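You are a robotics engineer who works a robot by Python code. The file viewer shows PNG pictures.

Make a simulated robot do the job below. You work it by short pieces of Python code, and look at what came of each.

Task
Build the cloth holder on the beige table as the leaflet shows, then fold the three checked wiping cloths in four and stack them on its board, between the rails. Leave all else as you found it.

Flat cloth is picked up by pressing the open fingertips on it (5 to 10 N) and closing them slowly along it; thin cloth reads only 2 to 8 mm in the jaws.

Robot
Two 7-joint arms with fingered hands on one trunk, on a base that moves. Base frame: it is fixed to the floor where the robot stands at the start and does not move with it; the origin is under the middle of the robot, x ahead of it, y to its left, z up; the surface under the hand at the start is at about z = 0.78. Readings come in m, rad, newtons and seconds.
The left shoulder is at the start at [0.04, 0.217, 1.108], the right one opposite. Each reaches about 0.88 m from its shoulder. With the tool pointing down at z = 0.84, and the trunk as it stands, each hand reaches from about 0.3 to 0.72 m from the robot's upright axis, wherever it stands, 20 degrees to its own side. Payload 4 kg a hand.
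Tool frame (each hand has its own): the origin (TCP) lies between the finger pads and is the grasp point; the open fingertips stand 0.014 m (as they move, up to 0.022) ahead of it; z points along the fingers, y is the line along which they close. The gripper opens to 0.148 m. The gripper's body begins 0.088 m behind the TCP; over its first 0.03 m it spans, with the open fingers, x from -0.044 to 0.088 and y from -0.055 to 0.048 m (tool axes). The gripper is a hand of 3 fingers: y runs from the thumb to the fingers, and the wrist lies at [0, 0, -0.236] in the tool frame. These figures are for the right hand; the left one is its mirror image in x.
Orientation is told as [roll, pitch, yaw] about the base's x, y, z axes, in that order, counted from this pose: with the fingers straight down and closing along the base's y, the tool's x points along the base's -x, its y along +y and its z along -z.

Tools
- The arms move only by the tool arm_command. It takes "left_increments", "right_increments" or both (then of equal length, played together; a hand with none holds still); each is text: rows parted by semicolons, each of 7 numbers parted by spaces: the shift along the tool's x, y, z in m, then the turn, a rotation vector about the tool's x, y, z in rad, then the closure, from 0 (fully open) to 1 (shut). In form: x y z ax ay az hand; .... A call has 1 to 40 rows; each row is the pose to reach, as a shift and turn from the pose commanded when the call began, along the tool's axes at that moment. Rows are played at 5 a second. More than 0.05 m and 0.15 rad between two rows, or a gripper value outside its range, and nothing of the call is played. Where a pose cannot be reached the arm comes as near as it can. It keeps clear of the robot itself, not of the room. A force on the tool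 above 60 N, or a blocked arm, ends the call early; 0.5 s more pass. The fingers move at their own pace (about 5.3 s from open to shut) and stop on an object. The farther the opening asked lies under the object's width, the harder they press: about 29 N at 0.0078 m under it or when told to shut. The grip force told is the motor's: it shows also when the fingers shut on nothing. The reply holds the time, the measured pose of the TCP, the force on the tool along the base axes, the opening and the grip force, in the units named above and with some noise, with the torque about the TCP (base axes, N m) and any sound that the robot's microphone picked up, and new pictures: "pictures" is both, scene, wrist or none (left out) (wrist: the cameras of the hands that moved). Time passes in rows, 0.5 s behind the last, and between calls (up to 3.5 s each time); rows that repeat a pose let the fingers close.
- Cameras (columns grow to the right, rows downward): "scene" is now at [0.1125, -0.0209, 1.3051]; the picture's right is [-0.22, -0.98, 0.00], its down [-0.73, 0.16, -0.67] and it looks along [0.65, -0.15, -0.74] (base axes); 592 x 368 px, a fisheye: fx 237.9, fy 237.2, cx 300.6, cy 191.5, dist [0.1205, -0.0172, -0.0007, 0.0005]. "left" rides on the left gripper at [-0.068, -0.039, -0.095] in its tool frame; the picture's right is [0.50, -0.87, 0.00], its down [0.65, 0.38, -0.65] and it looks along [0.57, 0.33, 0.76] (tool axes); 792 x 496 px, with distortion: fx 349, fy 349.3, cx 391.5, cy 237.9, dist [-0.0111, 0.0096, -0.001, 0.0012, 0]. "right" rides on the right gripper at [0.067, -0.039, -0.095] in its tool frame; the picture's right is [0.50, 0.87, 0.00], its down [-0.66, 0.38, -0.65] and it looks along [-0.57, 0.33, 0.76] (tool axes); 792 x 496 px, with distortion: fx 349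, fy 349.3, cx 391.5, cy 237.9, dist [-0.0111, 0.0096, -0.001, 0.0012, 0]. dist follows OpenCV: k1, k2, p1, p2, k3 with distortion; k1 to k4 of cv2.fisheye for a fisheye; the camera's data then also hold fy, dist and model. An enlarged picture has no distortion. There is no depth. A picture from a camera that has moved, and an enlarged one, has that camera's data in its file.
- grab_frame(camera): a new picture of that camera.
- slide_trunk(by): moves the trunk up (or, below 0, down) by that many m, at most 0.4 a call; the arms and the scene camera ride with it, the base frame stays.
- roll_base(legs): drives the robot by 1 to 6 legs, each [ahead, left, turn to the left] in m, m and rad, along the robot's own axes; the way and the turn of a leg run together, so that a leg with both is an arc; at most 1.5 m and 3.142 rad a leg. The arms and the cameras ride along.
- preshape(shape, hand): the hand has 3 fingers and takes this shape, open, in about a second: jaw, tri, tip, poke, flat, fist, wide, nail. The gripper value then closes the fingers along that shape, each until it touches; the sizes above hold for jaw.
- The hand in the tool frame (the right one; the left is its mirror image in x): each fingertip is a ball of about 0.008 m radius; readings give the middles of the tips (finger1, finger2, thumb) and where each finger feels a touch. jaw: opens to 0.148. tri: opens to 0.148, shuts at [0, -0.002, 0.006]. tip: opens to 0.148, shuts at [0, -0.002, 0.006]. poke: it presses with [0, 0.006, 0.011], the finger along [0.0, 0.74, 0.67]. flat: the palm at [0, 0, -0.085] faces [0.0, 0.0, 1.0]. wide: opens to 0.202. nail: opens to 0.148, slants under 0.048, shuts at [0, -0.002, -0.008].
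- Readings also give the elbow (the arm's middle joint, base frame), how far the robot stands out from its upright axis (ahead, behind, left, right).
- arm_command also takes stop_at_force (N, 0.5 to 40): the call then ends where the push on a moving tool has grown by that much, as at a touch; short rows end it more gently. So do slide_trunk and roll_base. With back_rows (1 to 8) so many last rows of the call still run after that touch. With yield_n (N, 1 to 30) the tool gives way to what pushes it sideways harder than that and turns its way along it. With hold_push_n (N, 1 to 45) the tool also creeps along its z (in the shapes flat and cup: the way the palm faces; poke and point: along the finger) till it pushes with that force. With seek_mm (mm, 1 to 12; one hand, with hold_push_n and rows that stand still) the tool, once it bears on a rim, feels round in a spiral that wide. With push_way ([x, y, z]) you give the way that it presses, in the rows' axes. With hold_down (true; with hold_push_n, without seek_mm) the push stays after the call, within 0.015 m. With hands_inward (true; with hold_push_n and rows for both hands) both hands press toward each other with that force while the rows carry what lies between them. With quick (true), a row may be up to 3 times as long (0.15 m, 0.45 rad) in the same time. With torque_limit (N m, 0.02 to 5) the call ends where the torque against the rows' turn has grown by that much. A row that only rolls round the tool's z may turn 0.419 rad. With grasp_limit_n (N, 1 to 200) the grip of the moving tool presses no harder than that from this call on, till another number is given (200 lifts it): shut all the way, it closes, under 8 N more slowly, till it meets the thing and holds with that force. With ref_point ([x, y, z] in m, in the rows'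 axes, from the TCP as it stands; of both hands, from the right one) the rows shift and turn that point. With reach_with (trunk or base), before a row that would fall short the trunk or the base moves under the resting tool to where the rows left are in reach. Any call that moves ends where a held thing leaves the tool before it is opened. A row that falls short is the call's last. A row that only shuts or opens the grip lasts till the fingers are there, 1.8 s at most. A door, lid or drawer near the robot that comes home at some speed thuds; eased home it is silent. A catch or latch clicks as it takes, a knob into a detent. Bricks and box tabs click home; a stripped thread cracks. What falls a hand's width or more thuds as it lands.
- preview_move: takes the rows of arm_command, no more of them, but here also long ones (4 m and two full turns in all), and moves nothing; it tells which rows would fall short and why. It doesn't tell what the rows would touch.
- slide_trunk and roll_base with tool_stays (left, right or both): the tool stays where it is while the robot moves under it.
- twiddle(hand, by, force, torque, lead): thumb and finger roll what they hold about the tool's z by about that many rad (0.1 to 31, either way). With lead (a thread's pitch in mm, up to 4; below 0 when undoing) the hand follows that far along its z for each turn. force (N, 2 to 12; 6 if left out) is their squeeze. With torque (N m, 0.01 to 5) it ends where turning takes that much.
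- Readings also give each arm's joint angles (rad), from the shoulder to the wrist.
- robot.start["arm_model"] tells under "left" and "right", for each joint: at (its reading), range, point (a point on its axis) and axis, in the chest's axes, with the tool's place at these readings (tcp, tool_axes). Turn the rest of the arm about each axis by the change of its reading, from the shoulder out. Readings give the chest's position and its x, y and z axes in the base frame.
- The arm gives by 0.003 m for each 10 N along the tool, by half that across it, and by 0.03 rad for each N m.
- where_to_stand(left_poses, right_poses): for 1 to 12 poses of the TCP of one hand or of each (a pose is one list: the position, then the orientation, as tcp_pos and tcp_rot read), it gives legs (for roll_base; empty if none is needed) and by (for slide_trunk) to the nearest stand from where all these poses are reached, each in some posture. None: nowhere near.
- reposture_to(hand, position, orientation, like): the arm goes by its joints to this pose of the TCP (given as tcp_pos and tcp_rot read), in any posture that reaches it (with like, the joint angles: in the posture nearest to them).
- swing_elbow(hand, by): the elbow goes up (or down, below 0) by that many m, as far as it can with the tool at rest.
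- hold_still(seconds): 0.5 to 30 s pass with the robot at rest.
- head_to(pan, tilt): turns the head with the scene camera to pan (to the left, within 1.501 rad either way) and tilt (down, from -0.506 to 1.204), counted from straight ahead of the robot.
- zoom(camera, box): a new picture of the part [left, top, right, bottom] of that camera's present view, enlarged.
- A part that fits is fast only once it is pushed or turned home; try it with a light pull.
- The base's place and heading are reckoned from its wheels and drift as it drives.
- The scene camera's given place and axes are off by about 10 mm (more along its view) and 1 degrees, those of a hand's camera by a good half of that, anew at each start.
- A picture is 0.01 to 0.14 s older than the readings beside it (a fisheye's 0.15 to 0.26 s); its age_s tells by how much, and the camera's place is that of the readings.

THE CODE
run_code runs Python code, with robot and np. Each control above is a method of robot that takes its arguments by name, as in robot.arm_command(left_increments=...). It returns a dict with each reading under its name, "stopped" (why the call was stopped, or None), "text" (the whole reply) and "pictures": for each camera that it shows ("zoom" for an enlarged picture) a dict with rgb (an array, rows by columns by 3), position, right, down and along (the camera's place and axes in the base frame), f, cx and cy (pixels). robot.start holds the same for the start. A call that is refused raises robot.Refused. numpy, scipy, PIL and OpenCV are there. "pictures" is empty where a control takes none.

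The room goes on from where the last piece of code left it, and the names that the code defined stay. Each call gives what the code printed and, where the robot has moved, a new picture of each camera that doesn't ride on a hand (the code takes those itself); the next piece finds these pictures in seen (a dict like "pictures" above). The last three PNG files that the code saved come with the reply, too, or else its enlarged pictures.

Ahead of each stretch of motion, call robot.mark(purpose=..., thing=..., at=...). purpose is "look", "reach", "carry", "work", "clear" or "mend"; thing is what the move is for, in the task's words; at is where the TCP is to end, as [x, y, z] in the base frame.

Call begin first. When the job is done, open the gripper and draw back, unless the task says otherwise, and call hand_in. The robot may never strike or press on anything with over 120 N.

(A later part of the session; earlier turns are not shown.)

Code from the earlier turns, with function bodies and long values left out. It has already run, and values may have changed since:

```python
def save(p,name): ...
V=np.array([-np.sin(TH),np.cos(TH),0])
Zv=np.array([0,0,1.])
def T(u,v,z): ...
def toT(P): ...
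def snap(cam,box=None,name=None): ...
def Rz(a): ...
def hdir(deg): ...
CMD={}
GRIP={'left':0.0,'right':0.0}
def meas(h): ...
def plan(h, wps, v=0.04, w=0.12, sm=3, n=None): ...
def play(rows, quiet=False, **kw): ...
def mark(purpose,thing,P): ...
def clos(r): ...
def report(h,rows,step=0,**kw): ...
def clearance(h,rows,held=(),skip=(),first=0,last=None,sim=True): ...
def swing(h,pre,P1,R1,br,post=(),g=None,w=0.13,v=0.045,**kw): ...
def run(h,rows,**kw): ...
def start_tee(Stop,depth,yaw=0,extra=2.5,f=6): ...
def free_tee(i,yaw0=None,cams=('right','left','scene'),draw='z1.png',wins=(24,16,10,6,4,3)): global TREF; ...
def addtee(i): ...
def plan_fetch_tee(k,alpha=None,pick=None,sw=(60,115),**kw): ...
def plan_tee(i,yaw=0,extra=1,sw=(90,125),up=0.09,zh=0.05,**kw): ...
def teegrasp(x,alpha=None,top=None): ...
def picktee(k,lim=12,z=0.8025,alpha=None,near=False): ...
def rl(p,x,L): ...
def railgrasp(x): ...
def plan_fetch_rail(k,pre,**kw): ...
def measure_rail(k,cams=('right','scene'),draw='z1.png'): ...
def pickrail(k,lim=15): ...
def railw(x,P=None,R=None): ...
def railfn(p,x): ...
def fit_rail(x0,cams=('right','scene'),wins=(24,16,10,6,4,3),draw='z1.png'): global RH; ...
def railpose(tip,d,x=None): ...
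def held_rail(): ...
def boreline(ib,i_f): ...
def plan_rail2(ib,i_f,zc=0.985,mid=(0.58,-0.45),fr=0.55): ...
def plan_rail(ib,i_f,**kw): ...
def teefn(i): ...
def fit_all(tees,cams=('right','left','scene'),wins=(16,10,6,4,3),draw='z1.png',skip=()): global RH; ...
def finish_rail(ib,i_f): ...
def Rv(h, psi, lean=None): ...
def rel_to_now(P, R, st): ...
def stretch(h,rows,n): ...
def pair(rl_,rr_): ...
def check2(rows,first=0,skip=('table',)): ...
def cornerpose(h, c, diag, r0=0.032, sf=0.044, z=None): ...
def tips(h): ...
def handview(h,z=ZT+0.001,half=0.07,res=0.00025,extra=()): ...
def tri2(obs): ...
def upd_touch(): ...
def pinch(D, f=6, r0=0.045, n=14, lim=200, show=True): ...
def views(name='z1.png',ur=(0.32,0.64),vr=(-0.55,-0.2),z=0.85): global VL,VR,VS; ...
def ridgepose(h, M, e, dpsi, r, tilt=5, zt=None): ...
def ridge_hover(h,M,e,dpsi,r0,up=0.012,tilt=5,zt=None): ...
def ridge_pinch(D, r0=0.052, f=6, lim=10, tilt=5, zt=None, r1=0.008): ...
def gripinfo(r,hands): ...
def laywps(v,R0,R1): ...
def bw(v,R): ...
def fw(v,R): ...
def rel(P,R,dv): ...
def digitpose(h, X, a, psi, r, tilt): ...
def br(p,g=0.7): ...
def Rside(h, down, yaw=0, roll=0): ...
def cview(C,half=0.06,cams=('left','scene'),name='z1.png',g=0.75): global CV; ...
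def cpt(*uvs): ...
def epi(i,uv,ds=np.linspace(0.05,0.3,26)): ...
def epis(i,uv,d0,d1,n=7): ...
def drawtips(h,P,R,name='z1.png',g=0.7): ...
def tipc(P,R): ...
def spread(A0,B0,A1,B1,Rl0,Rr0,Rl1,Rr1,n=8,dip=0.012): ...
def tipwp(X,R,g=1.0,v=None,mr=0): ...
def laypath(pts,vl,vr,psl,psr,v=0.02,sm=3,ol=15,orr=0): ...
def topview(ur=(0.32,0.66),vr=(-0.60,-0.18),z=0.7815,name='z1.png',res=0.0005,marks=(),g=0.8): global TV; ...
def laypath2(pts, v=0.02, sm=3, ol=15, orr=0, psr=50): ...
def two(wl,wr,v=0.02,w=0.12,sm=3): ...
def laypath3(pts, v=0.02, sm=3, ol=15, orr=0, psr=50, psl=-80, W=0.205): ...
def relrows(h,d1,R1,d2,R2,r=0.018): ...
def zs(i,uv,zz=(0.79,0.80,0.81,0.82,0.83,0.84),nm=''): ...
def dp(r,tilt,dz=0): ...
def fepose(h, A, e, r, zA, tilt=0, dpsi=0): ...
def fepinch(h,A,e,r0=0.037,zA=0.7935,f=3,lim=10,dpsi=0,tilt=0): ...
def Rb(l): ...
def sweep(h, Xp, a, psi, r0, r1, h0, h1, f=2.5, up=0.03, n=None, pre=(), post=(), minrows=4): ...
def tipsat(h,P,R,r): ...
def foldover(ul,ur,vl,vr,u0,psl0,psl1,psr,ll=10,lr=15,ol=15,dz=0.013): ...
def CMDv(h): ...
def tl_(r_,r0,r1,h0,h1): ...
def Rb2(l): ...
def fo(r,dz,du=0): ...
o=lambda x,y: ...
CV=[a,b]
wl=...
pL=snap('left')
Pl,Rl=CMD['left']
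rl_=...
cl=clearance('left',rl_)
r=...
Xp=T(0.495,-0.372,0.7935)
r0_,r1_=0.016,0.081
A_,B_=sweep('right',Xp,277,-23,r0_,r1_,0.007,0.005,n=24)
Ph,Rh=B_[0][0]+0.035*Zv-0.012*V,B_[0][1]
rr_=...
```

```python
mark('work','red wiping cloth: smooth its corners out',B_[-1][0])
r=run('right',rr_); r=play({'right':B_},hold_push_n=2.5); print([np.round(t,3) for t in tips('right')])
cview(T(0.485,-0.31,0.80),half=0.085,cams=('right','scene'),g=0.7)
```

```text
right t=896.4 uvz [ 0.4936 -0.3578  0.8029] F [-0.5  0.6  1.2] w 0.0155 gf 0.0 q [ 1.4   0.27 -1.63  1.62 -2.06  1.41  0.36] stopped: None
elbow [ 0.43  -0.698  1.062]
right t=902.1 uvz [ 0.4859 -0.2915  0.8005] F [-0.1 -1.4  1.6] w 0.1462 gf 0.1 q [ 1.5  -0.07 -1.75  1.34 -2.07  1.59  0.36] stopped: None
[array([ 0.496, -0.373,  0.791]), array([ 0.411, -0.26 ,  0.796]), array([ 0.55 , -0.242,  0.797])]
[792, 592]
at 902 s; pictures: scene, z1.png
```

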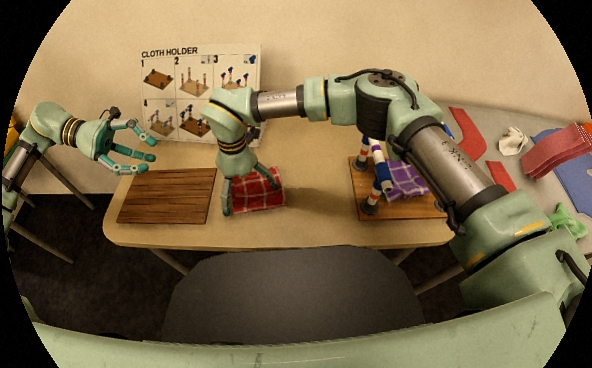

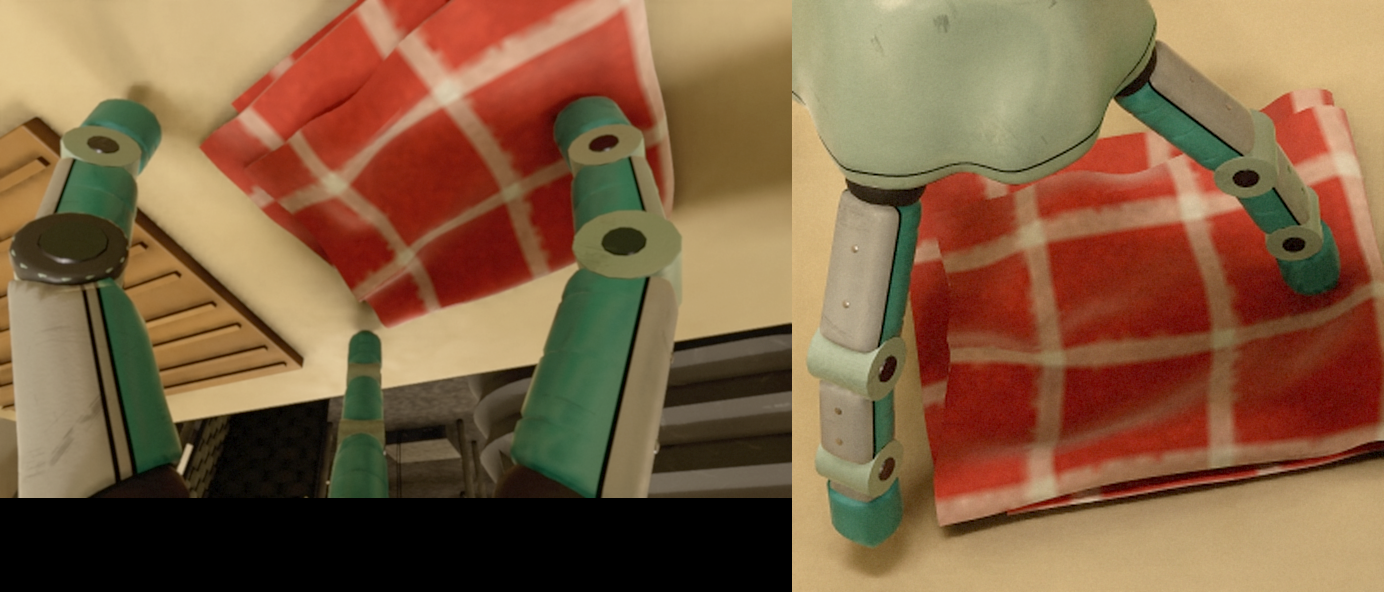

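```python
topview((0.36,0.64),(-0.46,-0.18),z=0.79,name='z1.png',res=0.0004)
save(handview('right',z=0.793,half=0.11,res=0.0003),'z2.png')
print(tips('right'))
```

```text
[array([ 0.4958, -0.3727,  0.7909]), array([ 0.4109, -0.2604,  0.7964]), array([ 0.5503, -0.2423,  0.7968])]
at 902 s; pictures: z1.png, z2.png
```

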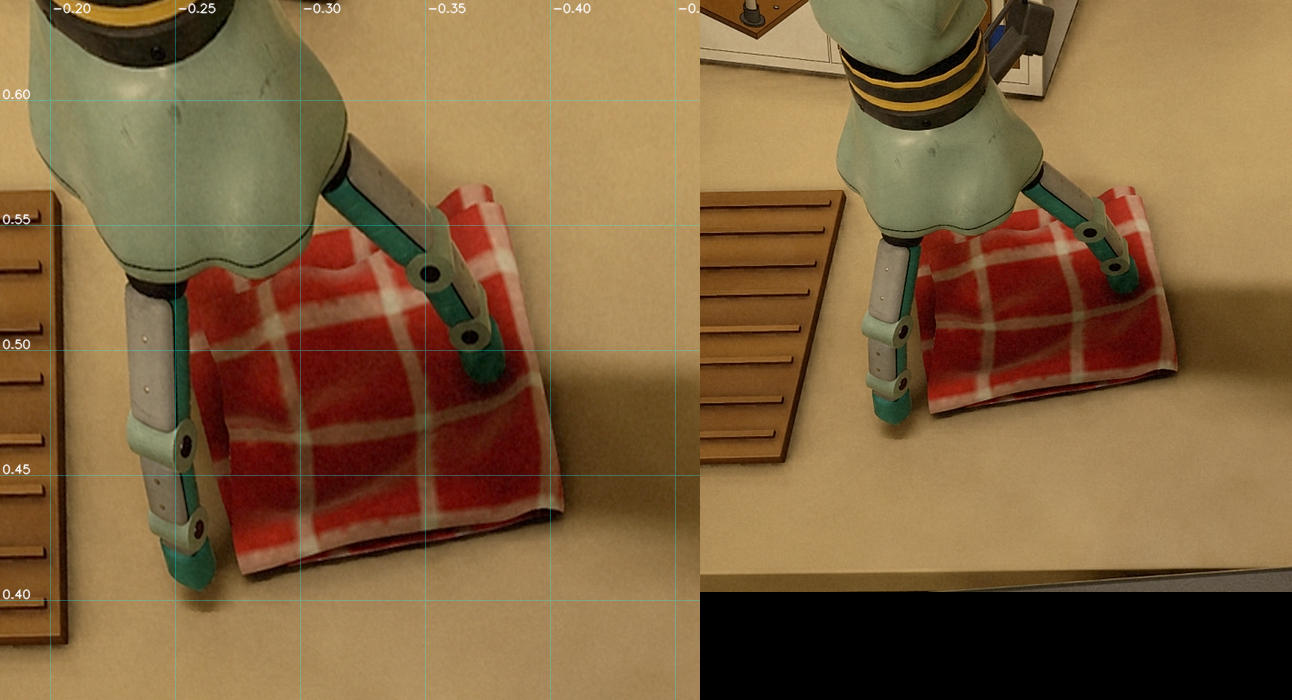

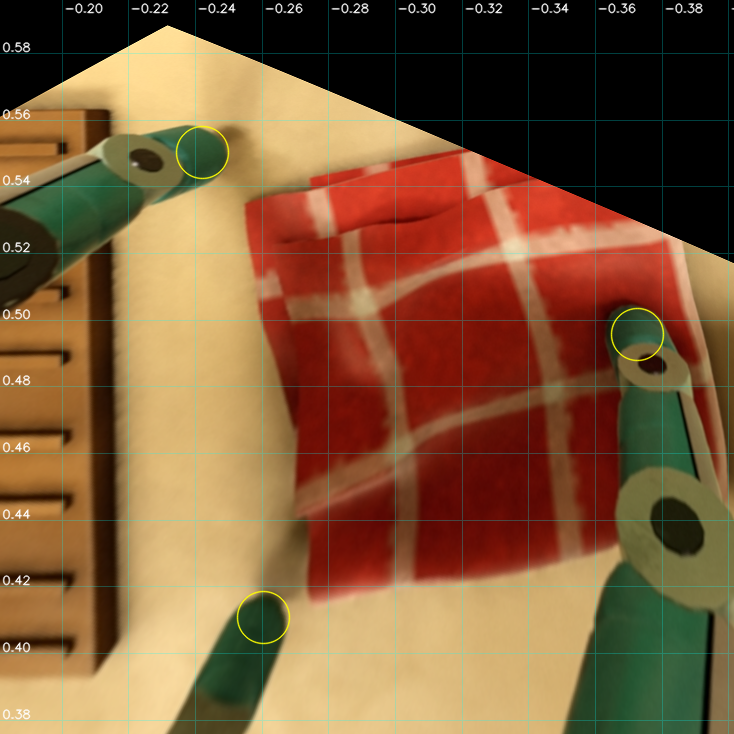

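```python
e=-78.5; A=(0.491,-0.3525)
P,R=fepose('right',A,e,0.037,0.822)
P0,R0=CMD['right']
mark('reach','red cloth',fepose('right',A,e,0.037,0.7935)[0])
rows=plan('right',[(P0+0.022*Zv,R0,GRIP['right'],0.012),(P+0.008*Zv,R,clos(0.037),0.02,13),(P,R,clos(0.037),0.01)],sm=2)
print(len(rows))
r=run('right',rows)
print(tips('right'))
save(handview('right',z=0.793,half=0.085),'z2.png')
topview((0.36,0.64),(-0.46,-0.18),z=0.79,name='z1.png',res=0.0004,marks=[(t[0],t[1],0.008) for t in tips('right')])
```

```text
18
right t=906.4 uvz [ 0.4985 -0.3885  0.8278] F [-0.6 -1.1  0.9] w 0.0584 gf 0.0 q [ 1.51  0.18 -1.67  1.58 -2.18  1.75  1.26] stopped: None
elbow [ 0.437 -0.662  1.099]
[array([ 0.4705, -0.4126,  0.8221]), array([ 0.4911, -0.3514,  0.8227]), array([ 0.5334, -0.3993,  0.8213])]
at 906 s; pictures: scene, z2.png, z1.png
```

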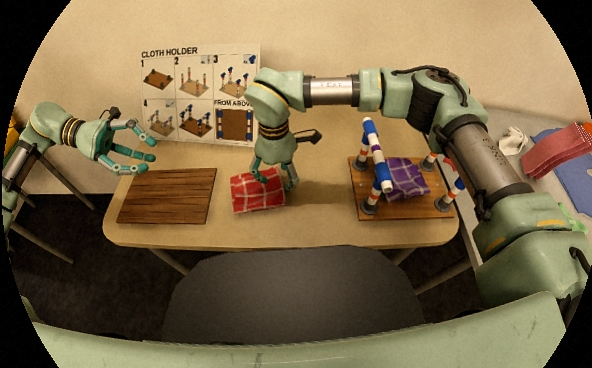

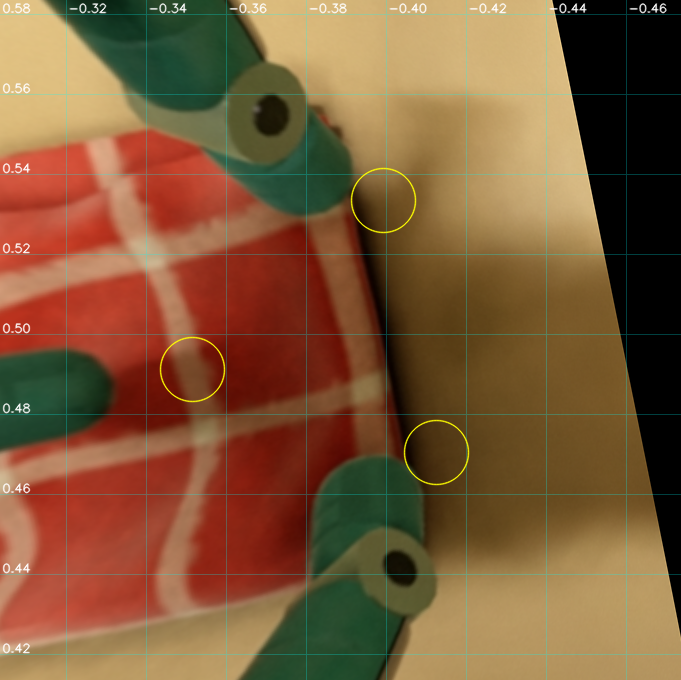

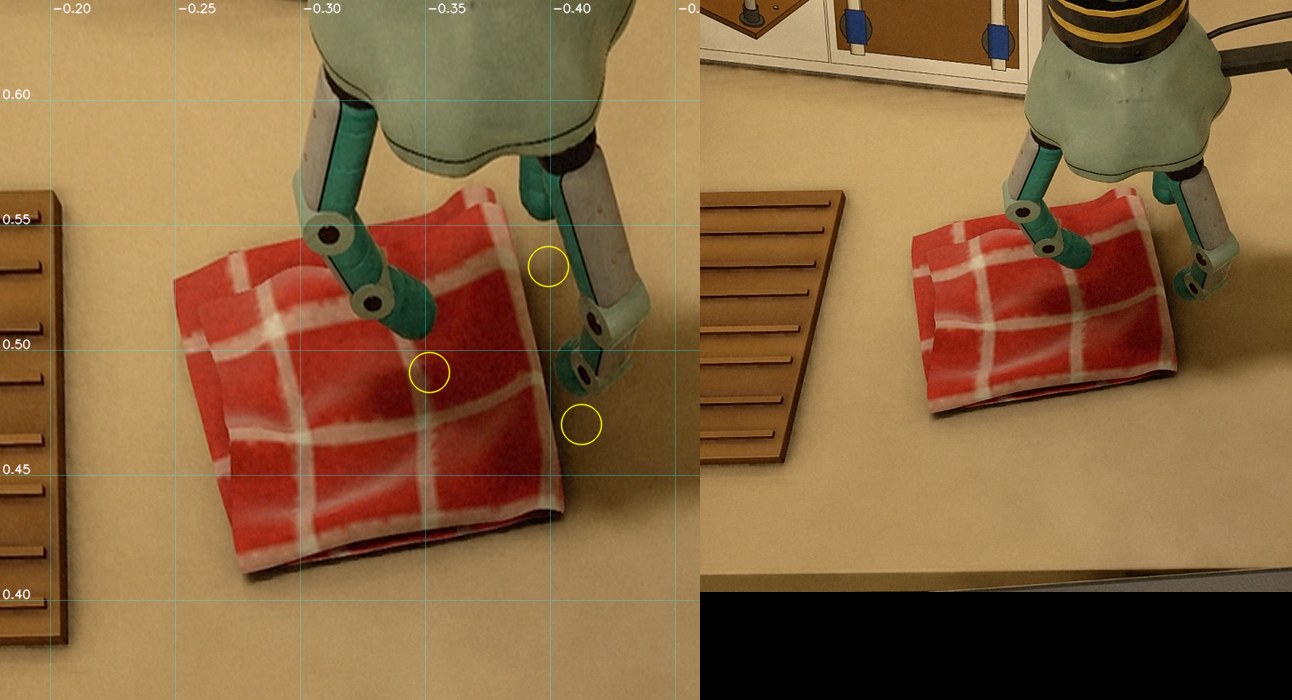

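```python
e=-78; A=(0.4925,-0.3555)
mark('work','red cloth',fepose('right',A,e,0.013,0.7935)[0])
r=fepinch('right',A,e)
cview(T(0.49,-0.35,0.80),half=0.09,cams=('right','scene'))
```

```text
[-0.4 -1.1  1.1] [array([ 0.472, -0.416,  0.794]), array([ 0.492, -0.354,  0.795]), array([ 0.535, -0.402,  0.793])]
right t=911.8 uvz [ 0.4949 -0.3678  0.7971] F [-0.9 -1.2  3.5] w 0.0172 gf 10.0 q [ 1.46  0.12 -1.7   1.52 -2.21  1.71  1.27] stopped: None
right [[0.0085, 0.004, 0.0021], [-0.008, 0.0044, 0.0017], [0.0001, -0.0101, 0.0027]] gaps f1-f2 0.0165 f1-th 0.0164 f2-th 0.0166 None
[array([ 0.488, -0.375,  0.795]), array([ 0.493, -0.359,  0.795]), array([ 0.504, -0.371,  0.794])]
[792, 592]
at 912 s; pictures: scene, z1.png
```

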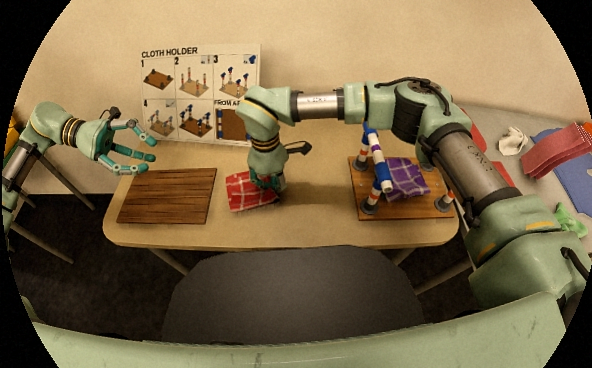

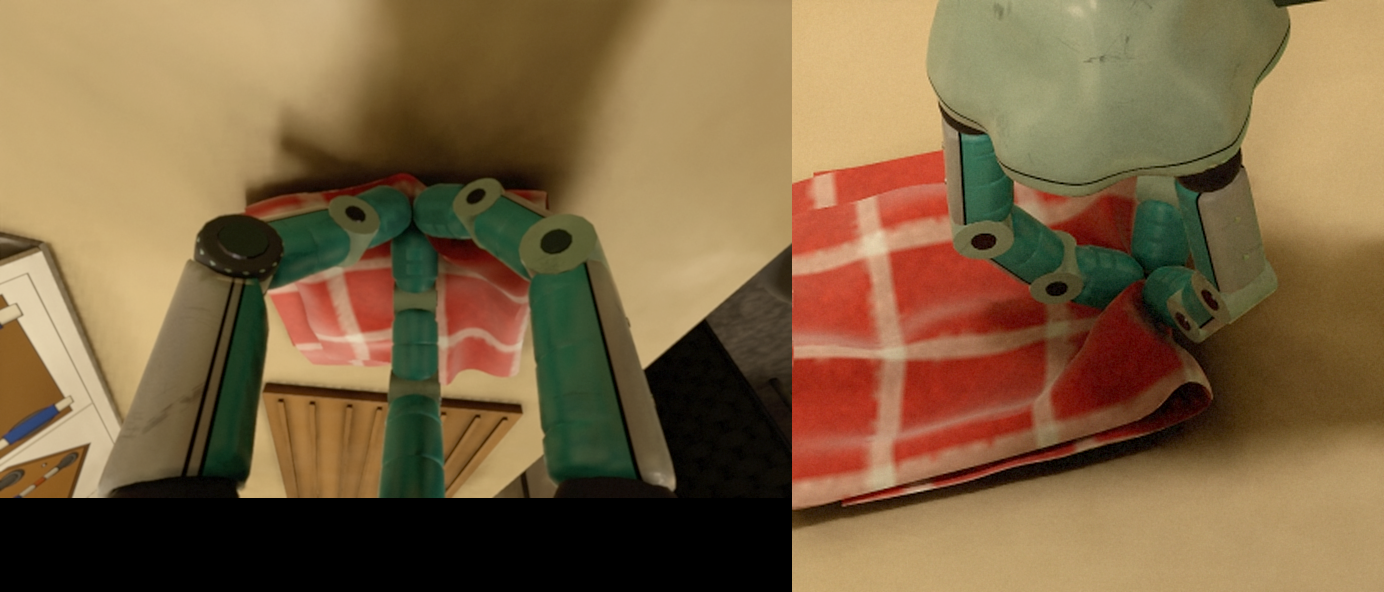

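```python
cview(T(0.495,-0.368,0.795),half=0.035,cams=('right','scene'),name='z1.png')
cview(T(0.495,-0.36,0.795),half=0.09,cams=('left',),name='z2.png')
```

```text
[792, 592]
[792]
at 912 s; pictures: z1.png, z2.png
```

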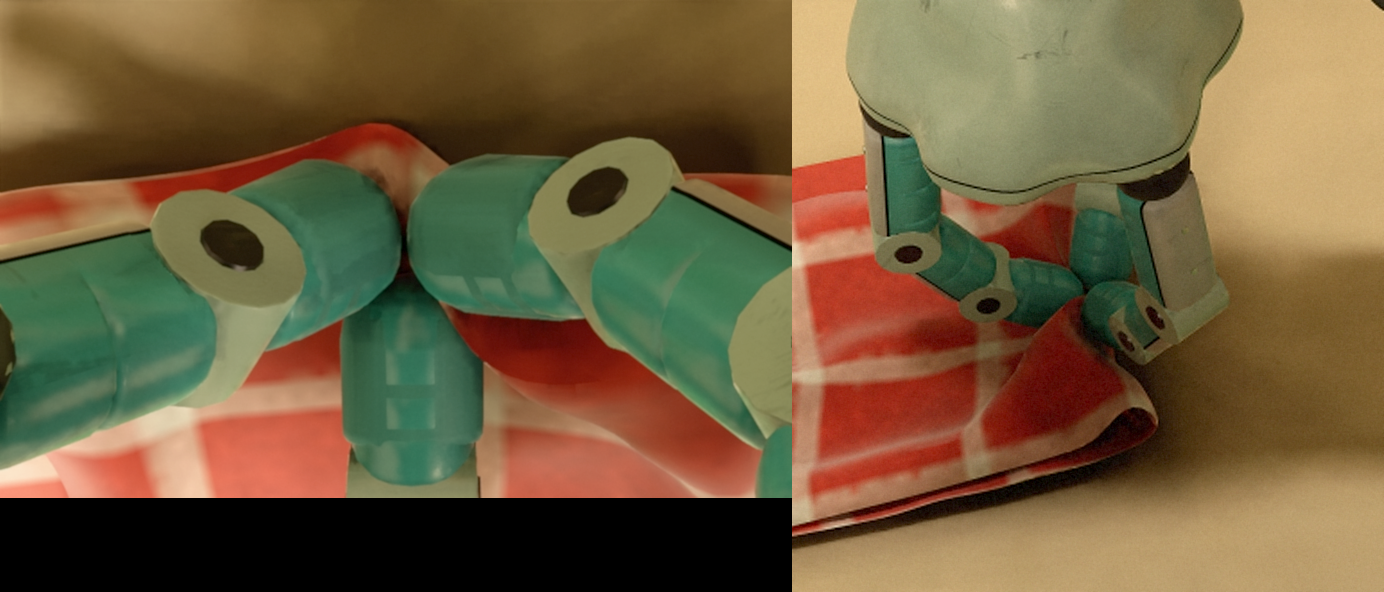

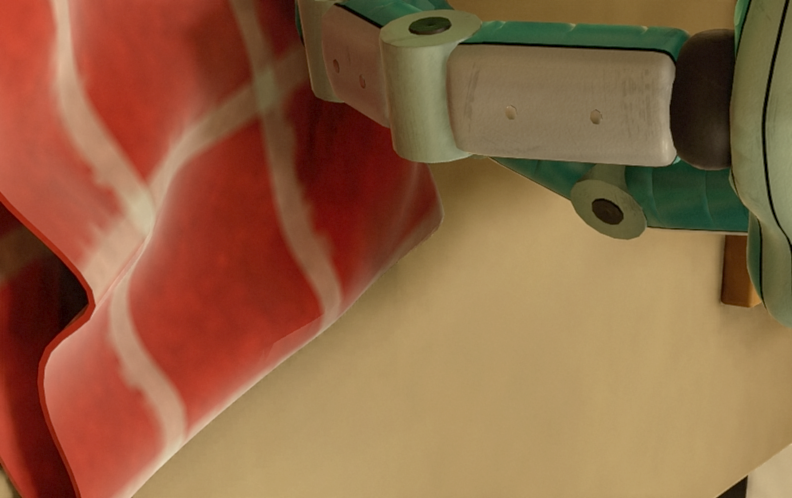

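```python
P0,R0=CMD['right']
mark('carry','red cloth',T(0.55,-0.715,0.845))
r=run('right',plan('right',[(P0+0.028*Zv-0.004*hdir(e),R0,1.0,0.007)],sm=2))
gripinfo(r,['right'])
cview(T(0.495,-0.36,0.805),half=0.07,cams=('right','scene'),name='z1.png')
```

```text
right t=913.7 uvz [ 0.4946 -0.3635  0.8241] F [-0.2 -1.   0.3] w 0.0168 gf 10.3 q [ 1.51  0.11 -1.68  1.52 -2.18  1.75  1.26] stopped: None
elbow [ 0.436 -0.639  1.096]
right [[0.0089, 0.0027, 0.0022], [-0.008, 0.0044, 0.0017], [0.0003, -0.01, 0.0021]] gaps f1-f2 0.0170 f1-th 0.0153 f2-th 0.0166 None
[792, 592]
at 914 s; pictures: scene, z1.png
```

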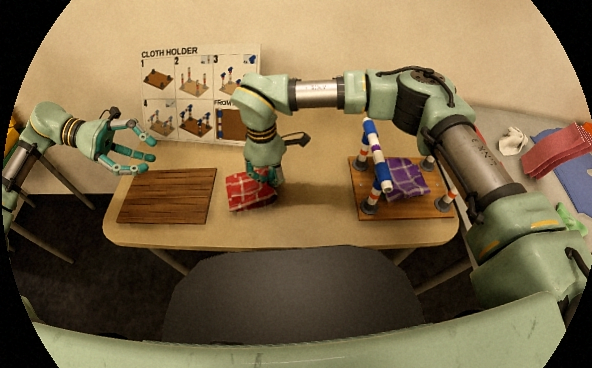

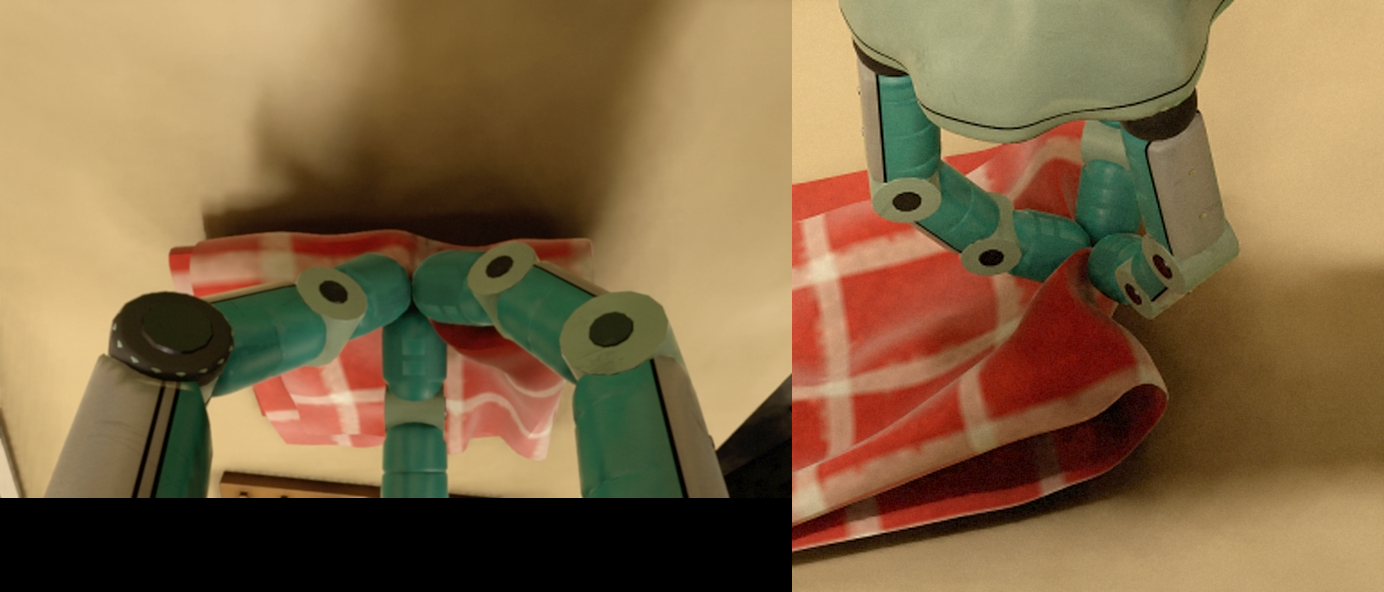

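```python
P0,R0=CMD['right']
c=toT(P0); d=-hdir(e)
wps=[(P0+0.05*Zv+0.02*d,R0,1.0,0.011),(P0+0.09*Zv+0.04*d,R0,1.0,0.012),(P0+0.135*Zv+0.04*d,R0,1.0,0.012)]
r=run('right',plan('right',wps,sm=3))
gripinfo(r,['right'])
cview(meas('right')[0]-0.06*Zv,half=0.09,cams=('right','scene'),name='z1.png')
cview(meas('right')[0]-0.06*Zv,half=0.10,cams=('left',),name='z2.png')
```

```text
right t=917.3 uvz [ 0.487  -0.3243  0.9593] F [-0.3 -1.4  0. ] w 0.0168 gf 10.5 q [ 1.75  0.01 -1.58  1.43 -2.02  1.93  1.18] stopped: None
elbow [ 0.429 -0.601  1.189]
right [[0.0089, 0.0027, 0.0022], [-0.008, 0.0044, 0.0017], [0.0003, -0.01, 0.0021]] gaps f1-f2 0.0170 f1-th 0.0153 f2-th 0.0166 None
[792, 592]
[792]
at 918 s; pictures: scene, z1.png, z2.png
```

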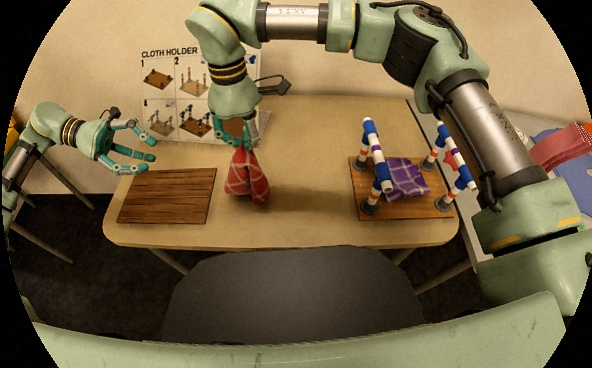

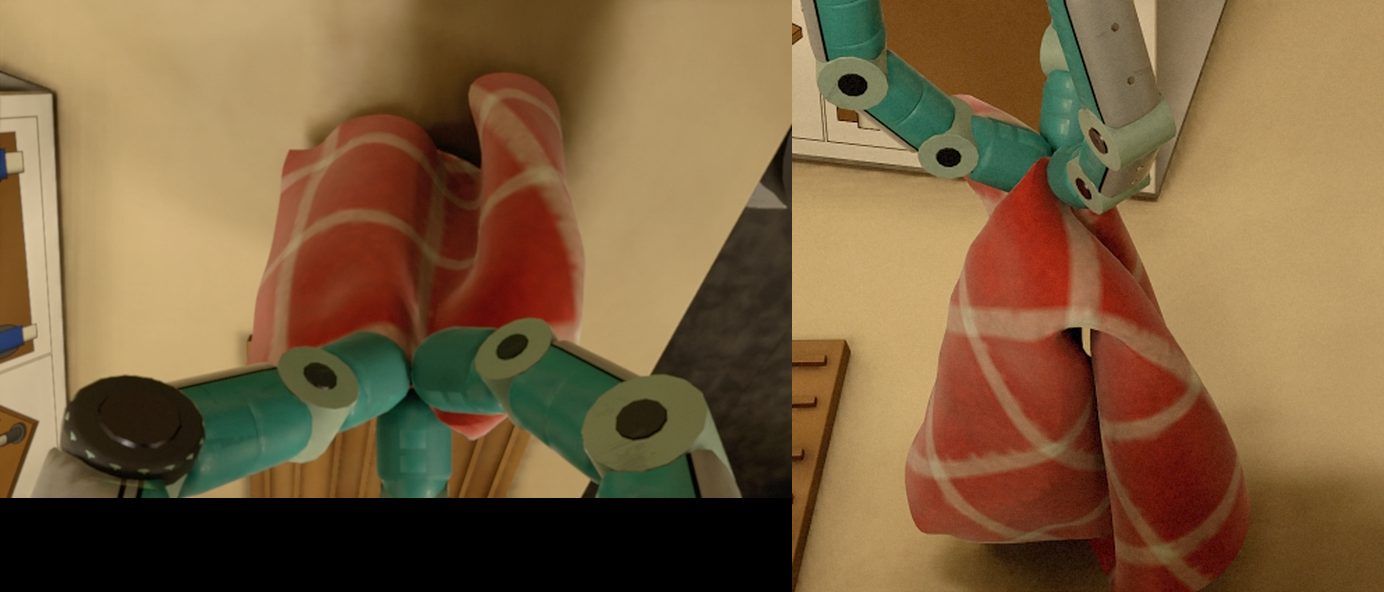

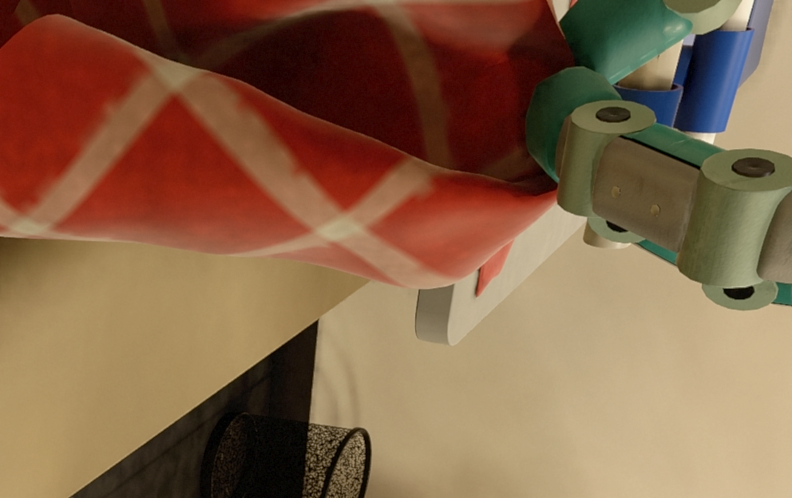

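```python
cview(meas('right')[0]-0.07*Zv,half=0.12,cams=('right','scene'),name='z1.png')
p=snap('left'); save(br(p,0.75),'z2.png')
```

```text
[792, 592]
at 918 s; pictures: z1.png, z2.png
```

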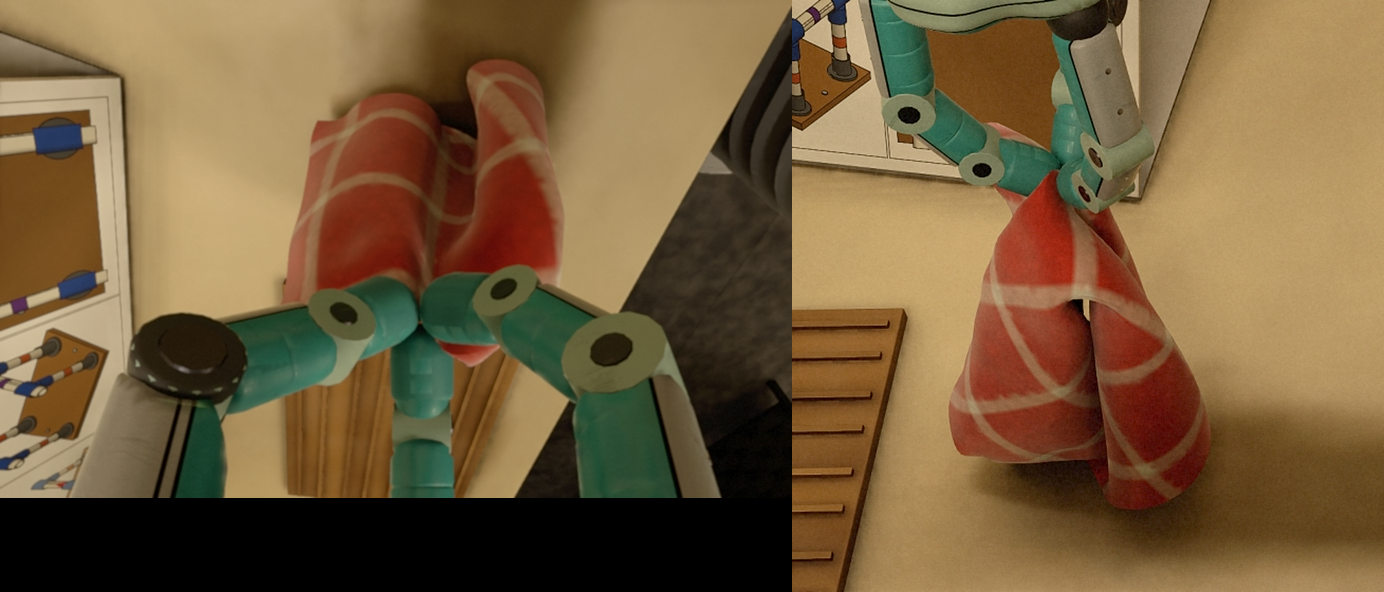

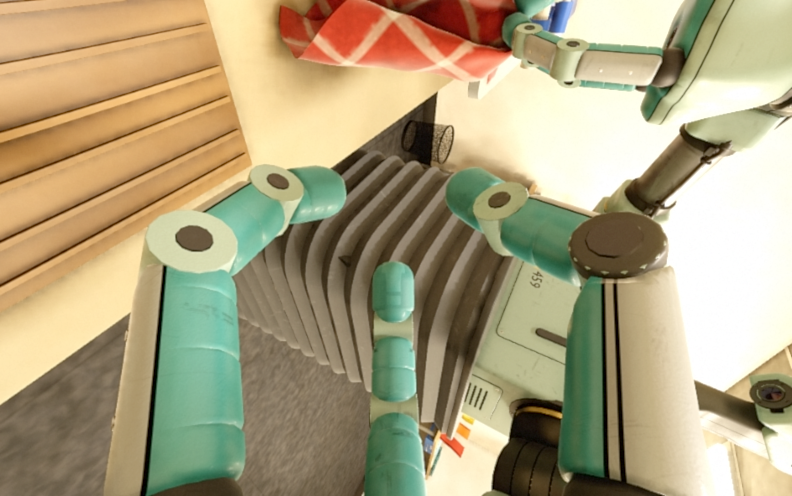

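```python
C=T(0.46,-0.32,0.83)
cview(C,half=0.08,cams=('left','scene'),name='z1.png')
CVa=CV
cview(C,half=0.08,cams=('right',),name='z2.png')
CVb=CV
for p in CVa+CVb: print(toT(p['position']))
```

```text
[792, 592]
[792]
[ 0.5257 -0.036   1.0171]
[ 0.1248 -0.4342  1.3105]
[ 0.5029 -0.4005  1.0549]
at 918 s; pictures: z1.png, z2.png
```

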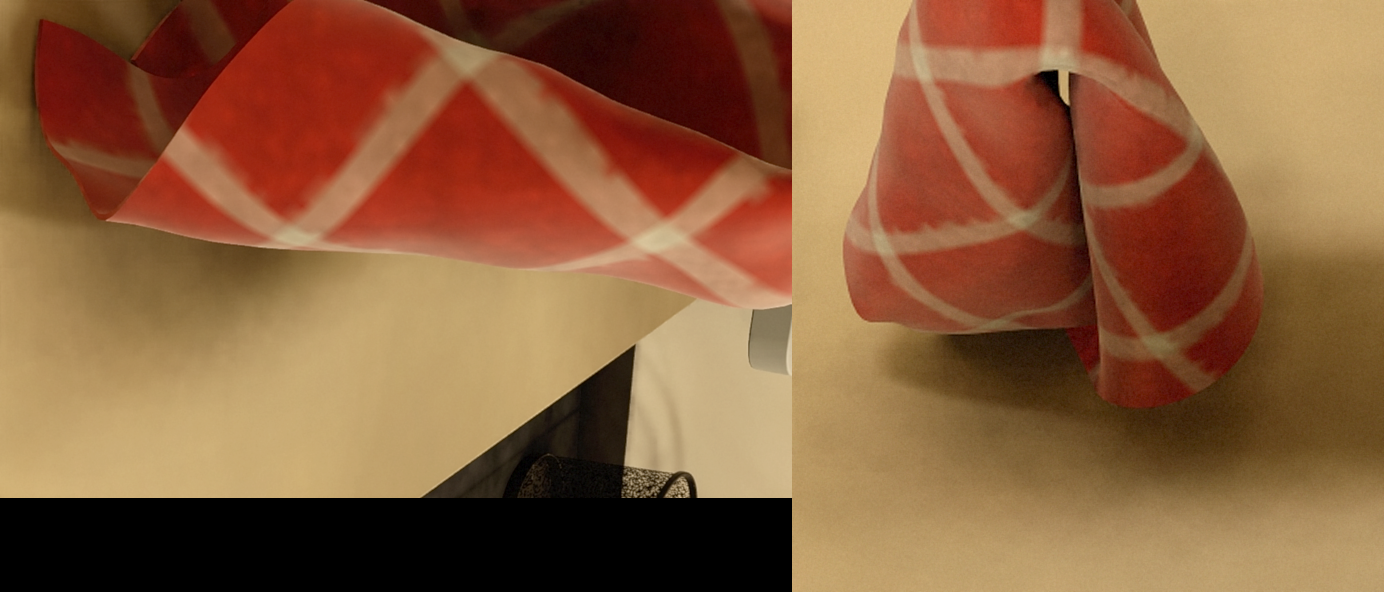

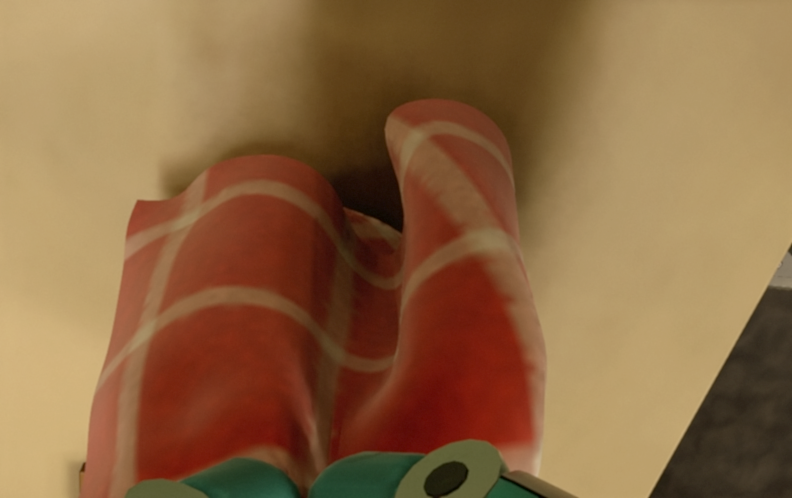

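```python
import types
fs=[(k,v) for k,v in globals().items() if isinstance(v,types.FunctionType) and not k.startswith('_')]
print([(k,v.__code__.co_filename) for k,v in fs][-70:])
```

```text
[('plan_tee', 'code95'), ('toppost', 'code88'), ('measure_on', 'code88'), ('mouth', 'code89'), ('start_tee', 'code89'), ('extra_', 'code43'), ('free_tee', 'code91'), ('addtee', 'code92'), ('plan_fetch_tee', 'code92'), ('railgrasp', 'code123'), ('plan_fetch_rail', 'code123'), ('measure_rail', 'code125'), ('pickrail', 'code126'), ('railw', 'code128'), ('railfn', 'code128'), ('fit_rail', 'code128'), ('railpose', 'code129'), ('held_rail', 'code129'), ('boreline', 'code129'), ('plan_rail', 'code132'), ('plan_rail2', 'code130'), ('teefn', 'code133'), ('fit_all', 'code133'), ('finish_rail', 'code138'), ('Rv', 'code147'), ('rel_to_now', 'code149'), ('stretch', 'code151'), ('pair', 'code151'), ('check2', 'code151'), ('cornerpose', 'code151'), ('handview', 'code156'), ('pinch', 'code171'), ('tri2', 'code162'), ('upd_touch', 'code169'), ('ridgepose', 'code175'), ('ridge_hover', 'code175'), ('ridge_pinch', 'code175'), ('gripinfo', 'code175'), ('laywps', 'code179'), ('bw', 'code181'), ('fw', 'code182'), ('rel', 'code183'), ('digitpose', 'code186'), ('Rside', 'code194'), ('cview', 'code195'), ('cpt', 'code195'), ('epi', 'code196'), ('epis', 'code200'), ('drawtips', 'code223'), ('tipc', 'code226'), ('spread', 'code226'), ('tipwp', 'code228'), ('laypath', 'code228'), ('topview', 'code229'), ('laypath2', 'code230'), ('two', 'code234'), ('laypath3', 'code236'), ('relrows', 'code239'), ('zs', 'code250'), ('dp', 'code258'), ('fepose', 'code259'), ('fepinch', 'code260'), ('Rb', 'code263'), ('fo', 'code306'), ('sweep', 'code268'), ('tipsat', 'code274'), ('foldover', 'code289'), ('CMDv', 'code289'), ('tl_',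 'code298'), ('Rb2', 'code302')]
at 918 s; pictures: none, as the robot has not moved
```

```python
import linecache
Pr,Rr=CMD['right']
wr=[(T(0.485,-0.345,1.02),Rv('right',-62,(0,-2)),1.0),(T(0.48,-0.40,1.09),Rv('right',-32,(0,-4)),1.0),(T(0.475,-0.44,1.135),Rv('right',0,(0,-5)),1.0)]
rr_=plan('right',wr,v=0.016,w=0.1,sm=4)
rl_=plan('left',[(T(0.462,-0.275,0.99),Rv('left',0,(0,82)),clos(0.019))],v=0.013,sm=3)
rl_=[(CMD['left'][0],CMD['left'][1],GRIP['left'])]*(len(rr_)-len(rl_))+rl_
rows={'left':rl_,'right':rr_}
if check2(rows):
    mark('mend','red wiping cloth: take it by a corner to fold it anew',T(0.46,-0.38,0.99))
    r=play(rows); gripinfo(r,['right'])
    cview(T(0.47,-0.42,1.01),half=0.11,cams=('left','scene'),g=0.65)
```

```text
hands (0.114, 0, 'tip', 'pip')
left {'n': 20, 'q': array([ 0.81,  0.96, -0.8 ,  1.77, -0.99,  1.25, -1.11]), 'margin': 0.74, 'j': 4, 'err': 0.0005, 'elbz': 0.98, 'elb': array([0.21, 0.08, 0.98]), 'dq': 0.04, 'tcpz': 0.975}
     {}
right {'n': 20, 'q': array([ 2.11,  0.32, -1.56,  1.54, -1.73,  2.05, -0.4 ]), 'margin': 0.41, 'j': 2, 'err': 0.001, 'elbz': 1.189, 'elb': array([ 0.38, -0.72,  1.31]), 'dq': 0.11, 'tcpz': 0.961}
     {}
every row is in reach
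left fingertips at the last pose, as now bent (base frame): [[0.525, -0.164, 0.96], [0.483, -0.178, 0.985], [0.527, -0.171, 1.011]]
right fingertips at the last pose, as now bent (base frame): [[0.57, -0.328, 1.132], [0.553, -0.324, 1.132], [0.565, -0.313, 1.132]]
  off by left 0.0043 0.006
left t=922.6 uvz [ 0.4598 -0.2743  0.9864] F [ 3.3 -0.7  1.7] w 0.0211 gf 0.0 q [ 0.81  0.95 -0.78  1.77 -1.    1.26 -1.11] stopped: None
right t=922.6 uvz [ 0.4763 -0.4397  1.1345] F [-0.5 -0.8  0.2] w 0.0165 gf 9.8 q [ 2.12  0.32 -1.58  1.53 -1.71  2.05 -0.4 ] stopped: None
right [[0.0089, 0.0027, 0.0022], [-0.008, 0.0044, 0.0017], [0.0003, -0.01, 0.0021]] gaps f1-f2 0.0170 f1-th 0.0153 f2-th 0.0166 None
[792, 592]
at 923 s; pictures: scene, z1.png
```

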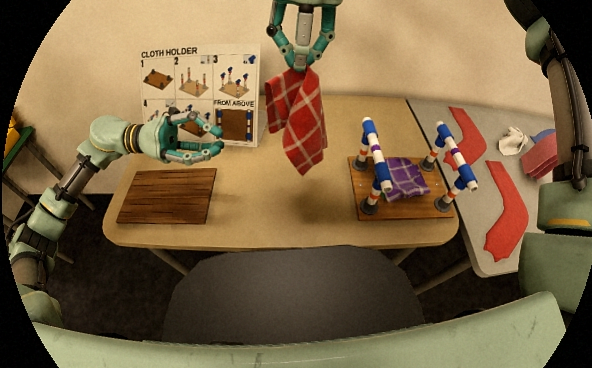

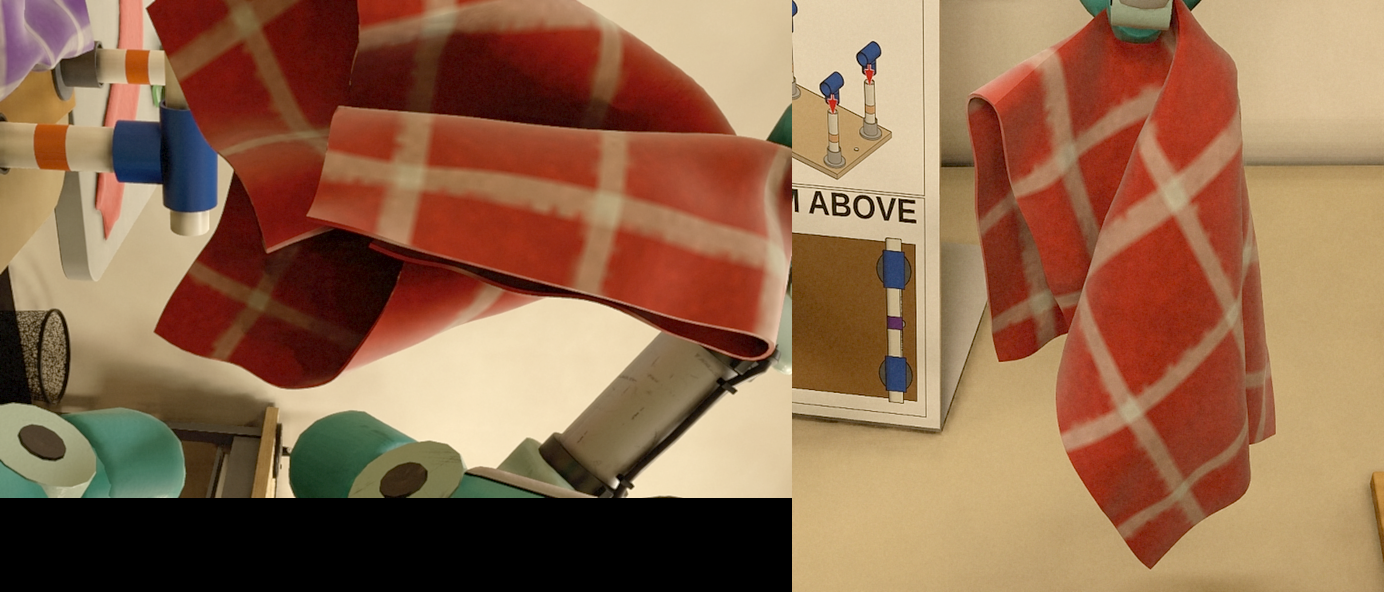

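```python
print('outer far corner',cpt((308,217),(1000,361)))
print('inner near corner',cpt((155,332),(1150,568)))
print('outer near corner',cpt((370,246),(1068,322)))
print('inner far corner',cpt((266,251),(1275,435)))
print('ridge end',cpt((772,352),(971,97)))
print('cross far',cpt((410,177),(1048,312)))
for uv in ((339,107),(370,246),(266,251),(290,388),(243,328)): epis(0,uv,0.18,0.32,8)
print([np.round(t,3) for t in tips('left')])
```

```text
outer far corner (array([ 0.4766, -0.3823,  0.9907]), array([0.0003, 0.0003]))
inner near corner (array([ 0.4125, -0.4421,  0.9368]), array([0.0006, 0.0006]))
outer near corner (array([ 0.4642, -0.4101,  1.0129]), array([0.0062, 0.0062]))
inner far corner (array([ 0.4339, -0.4881,  0.9792]), array([0.0094, 0.0094]))
ridge end (array([ 0.446 , -0.3886,  1.1177]), array([0.0004, 0.0004]))
cross far (array([ 0.48  , -0.4032,  1.0147]), array([0.0016, 0.0016]))
(339, 107)
      [931 302] [ 0.508 -0.352  0.996]
      [977 308] [ 0.504 -0.372  0.996]
      [1024  315] [ 0.499 -0.391  0.996]
      [1071  321] [ 0.495 -0.411  0.996]
      [1119  328] [ 0.491 -0.43   0.996]
      [1167  335] [ 0.487 -0.45   0.996]
      [1216  341] [ 0.483 -0.469  0.996]
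      [1265  348] [ 0.479 -0.489  0.996]
(370, 246)
      [903 322] [ 0.484 -0.345  1.005]
      [948 332] [ 0.477 -0.364  1.006]
      [995 341] [ 0.47  -0.382  1.007]
      [1042  351] [ 0.463 -0.401  1.008]
      [1091  361] [ 0.456 -0.42   1.009]
      [1140  371] [ 0.449 -0.439  1.01 ]
      [1191  382] [ 0.442 -0.457  1.011]
      [1243  392] [ 0.436 -0.476  1.012]
(266, 251)
      [909 368] [ 0.482 -0.344  0.983]
      [953 382] [ 0.475 -0.363  0.982]
      [998 397] [ 0.468 -0.381  0.98 ]
      [1044  412] [ 0.46  -0.4    0.979]
      [1090  426] [ 0.453 -0.418  0.978]
      [1137  441] [ 0.446 -0.437  0.976]
      [1184  457] [ 0.439 -0.456  0.975]
      [1232  472] [ 0.432 -0.474  0.973]
(290, 388)
      [869 398] [ 0.456 -0.332  0.991]
      [910 417] [ 0.446 -0.35   0.99 ]
      [953 436] [ 0.436 -0.367  0.99 ]
      [997 456] [ 0.426 -0.384  0.989]
      [1042  476] [ 0.416 -0.402  0.989]
      [1088  497] [ 0.406 -0.419  0.988]
      [1135  518] [ 0.396 -0.436  0.987]
      [1183  540] [ 0.387 -0.454  0.987]
(243, 328)
      [890 400] [ 0.467 -0.337  0.979]
      [933 418] [ 0.458 -0.355  0.978]
      [976 437] [ 0.45  -0.373  0.976]
      [1020  456] [ 0.441 -0.391  0.974]
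      [1065  475] [ 0.432 -0.409  0.972]
      [1110  494] [ 0.423 -0.427  0.97 ]
      [1157  514] [ 0.415 -0.445  0.969]
      [1203  534] [ 0.406 -0.463  0.967]
[array([ 0.469, -0.278,  0.97 ]), array([ 0.442, -0.28 ,  0.984]), array([ 0.469, -0.283,  1.002])]
at 923 s; pictures: none, as the robot has not moved
```

```python
Rg=Rz(np.radians(12))@Rv('left',0,(0,82)); r0=0.021; Xg=T(0.4835,-0.398,1.009); Pl,Rl=CMD['left']; off=meas('left')[0]-Pl; print(np.round(toT(off),4)); Pg=Xg-0.006*Rg[:,2]-off
rl_=plan('left',[(Pg-0.04*Rg[:,2],Rg,clos(r0),0.016),(Pg,Rg,clos(r0),0.008)],sm=3); print(report('left',rl_),clearance('left',rl_))
mark('mend','red wiping cloth: take a corner',Pg)
r=run('left',rl_); print([np.round(t,3) for t in tips('left')])
cview(T(0.478,-0.398,1.009),half=0.04,cams=('left','scene'),g=0.65)
```

```text
[-0.0022  0.0007 -0.0036]
{'n': 14, 'q': array([ 0.94,  0.81, -0.97,  2.03, -1.29,  0.64, -0.4 ]), 'margin': 0.48, 'j': 4, 'err': 0.0007, 'elbz': 0.976, 'elb': array([0.25, 0.04, 0.98]), 'dq': 0.11, 'tcpz': 0.99} {}
  off by left 0.0035 0.007
left t=926.7 uvz [ 0.4831 -0.3922  1.0103] F [ 3.5 -0.6  1.4] w 0.0244 gf 0.1 q [ 0.96  0.82 -1.    2.03 -1.27  0.63 -0.4 ] stopped: None
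elbow [0.255 0.044 0.982]
[array([ 0.494, -0.393,  0.992]), array([ 0.464, -0.402,  1.009]), array([ 0.495, -0.398,  1.027])]
[792, 592]
at 927 s; pictures: scene, z1.png
```

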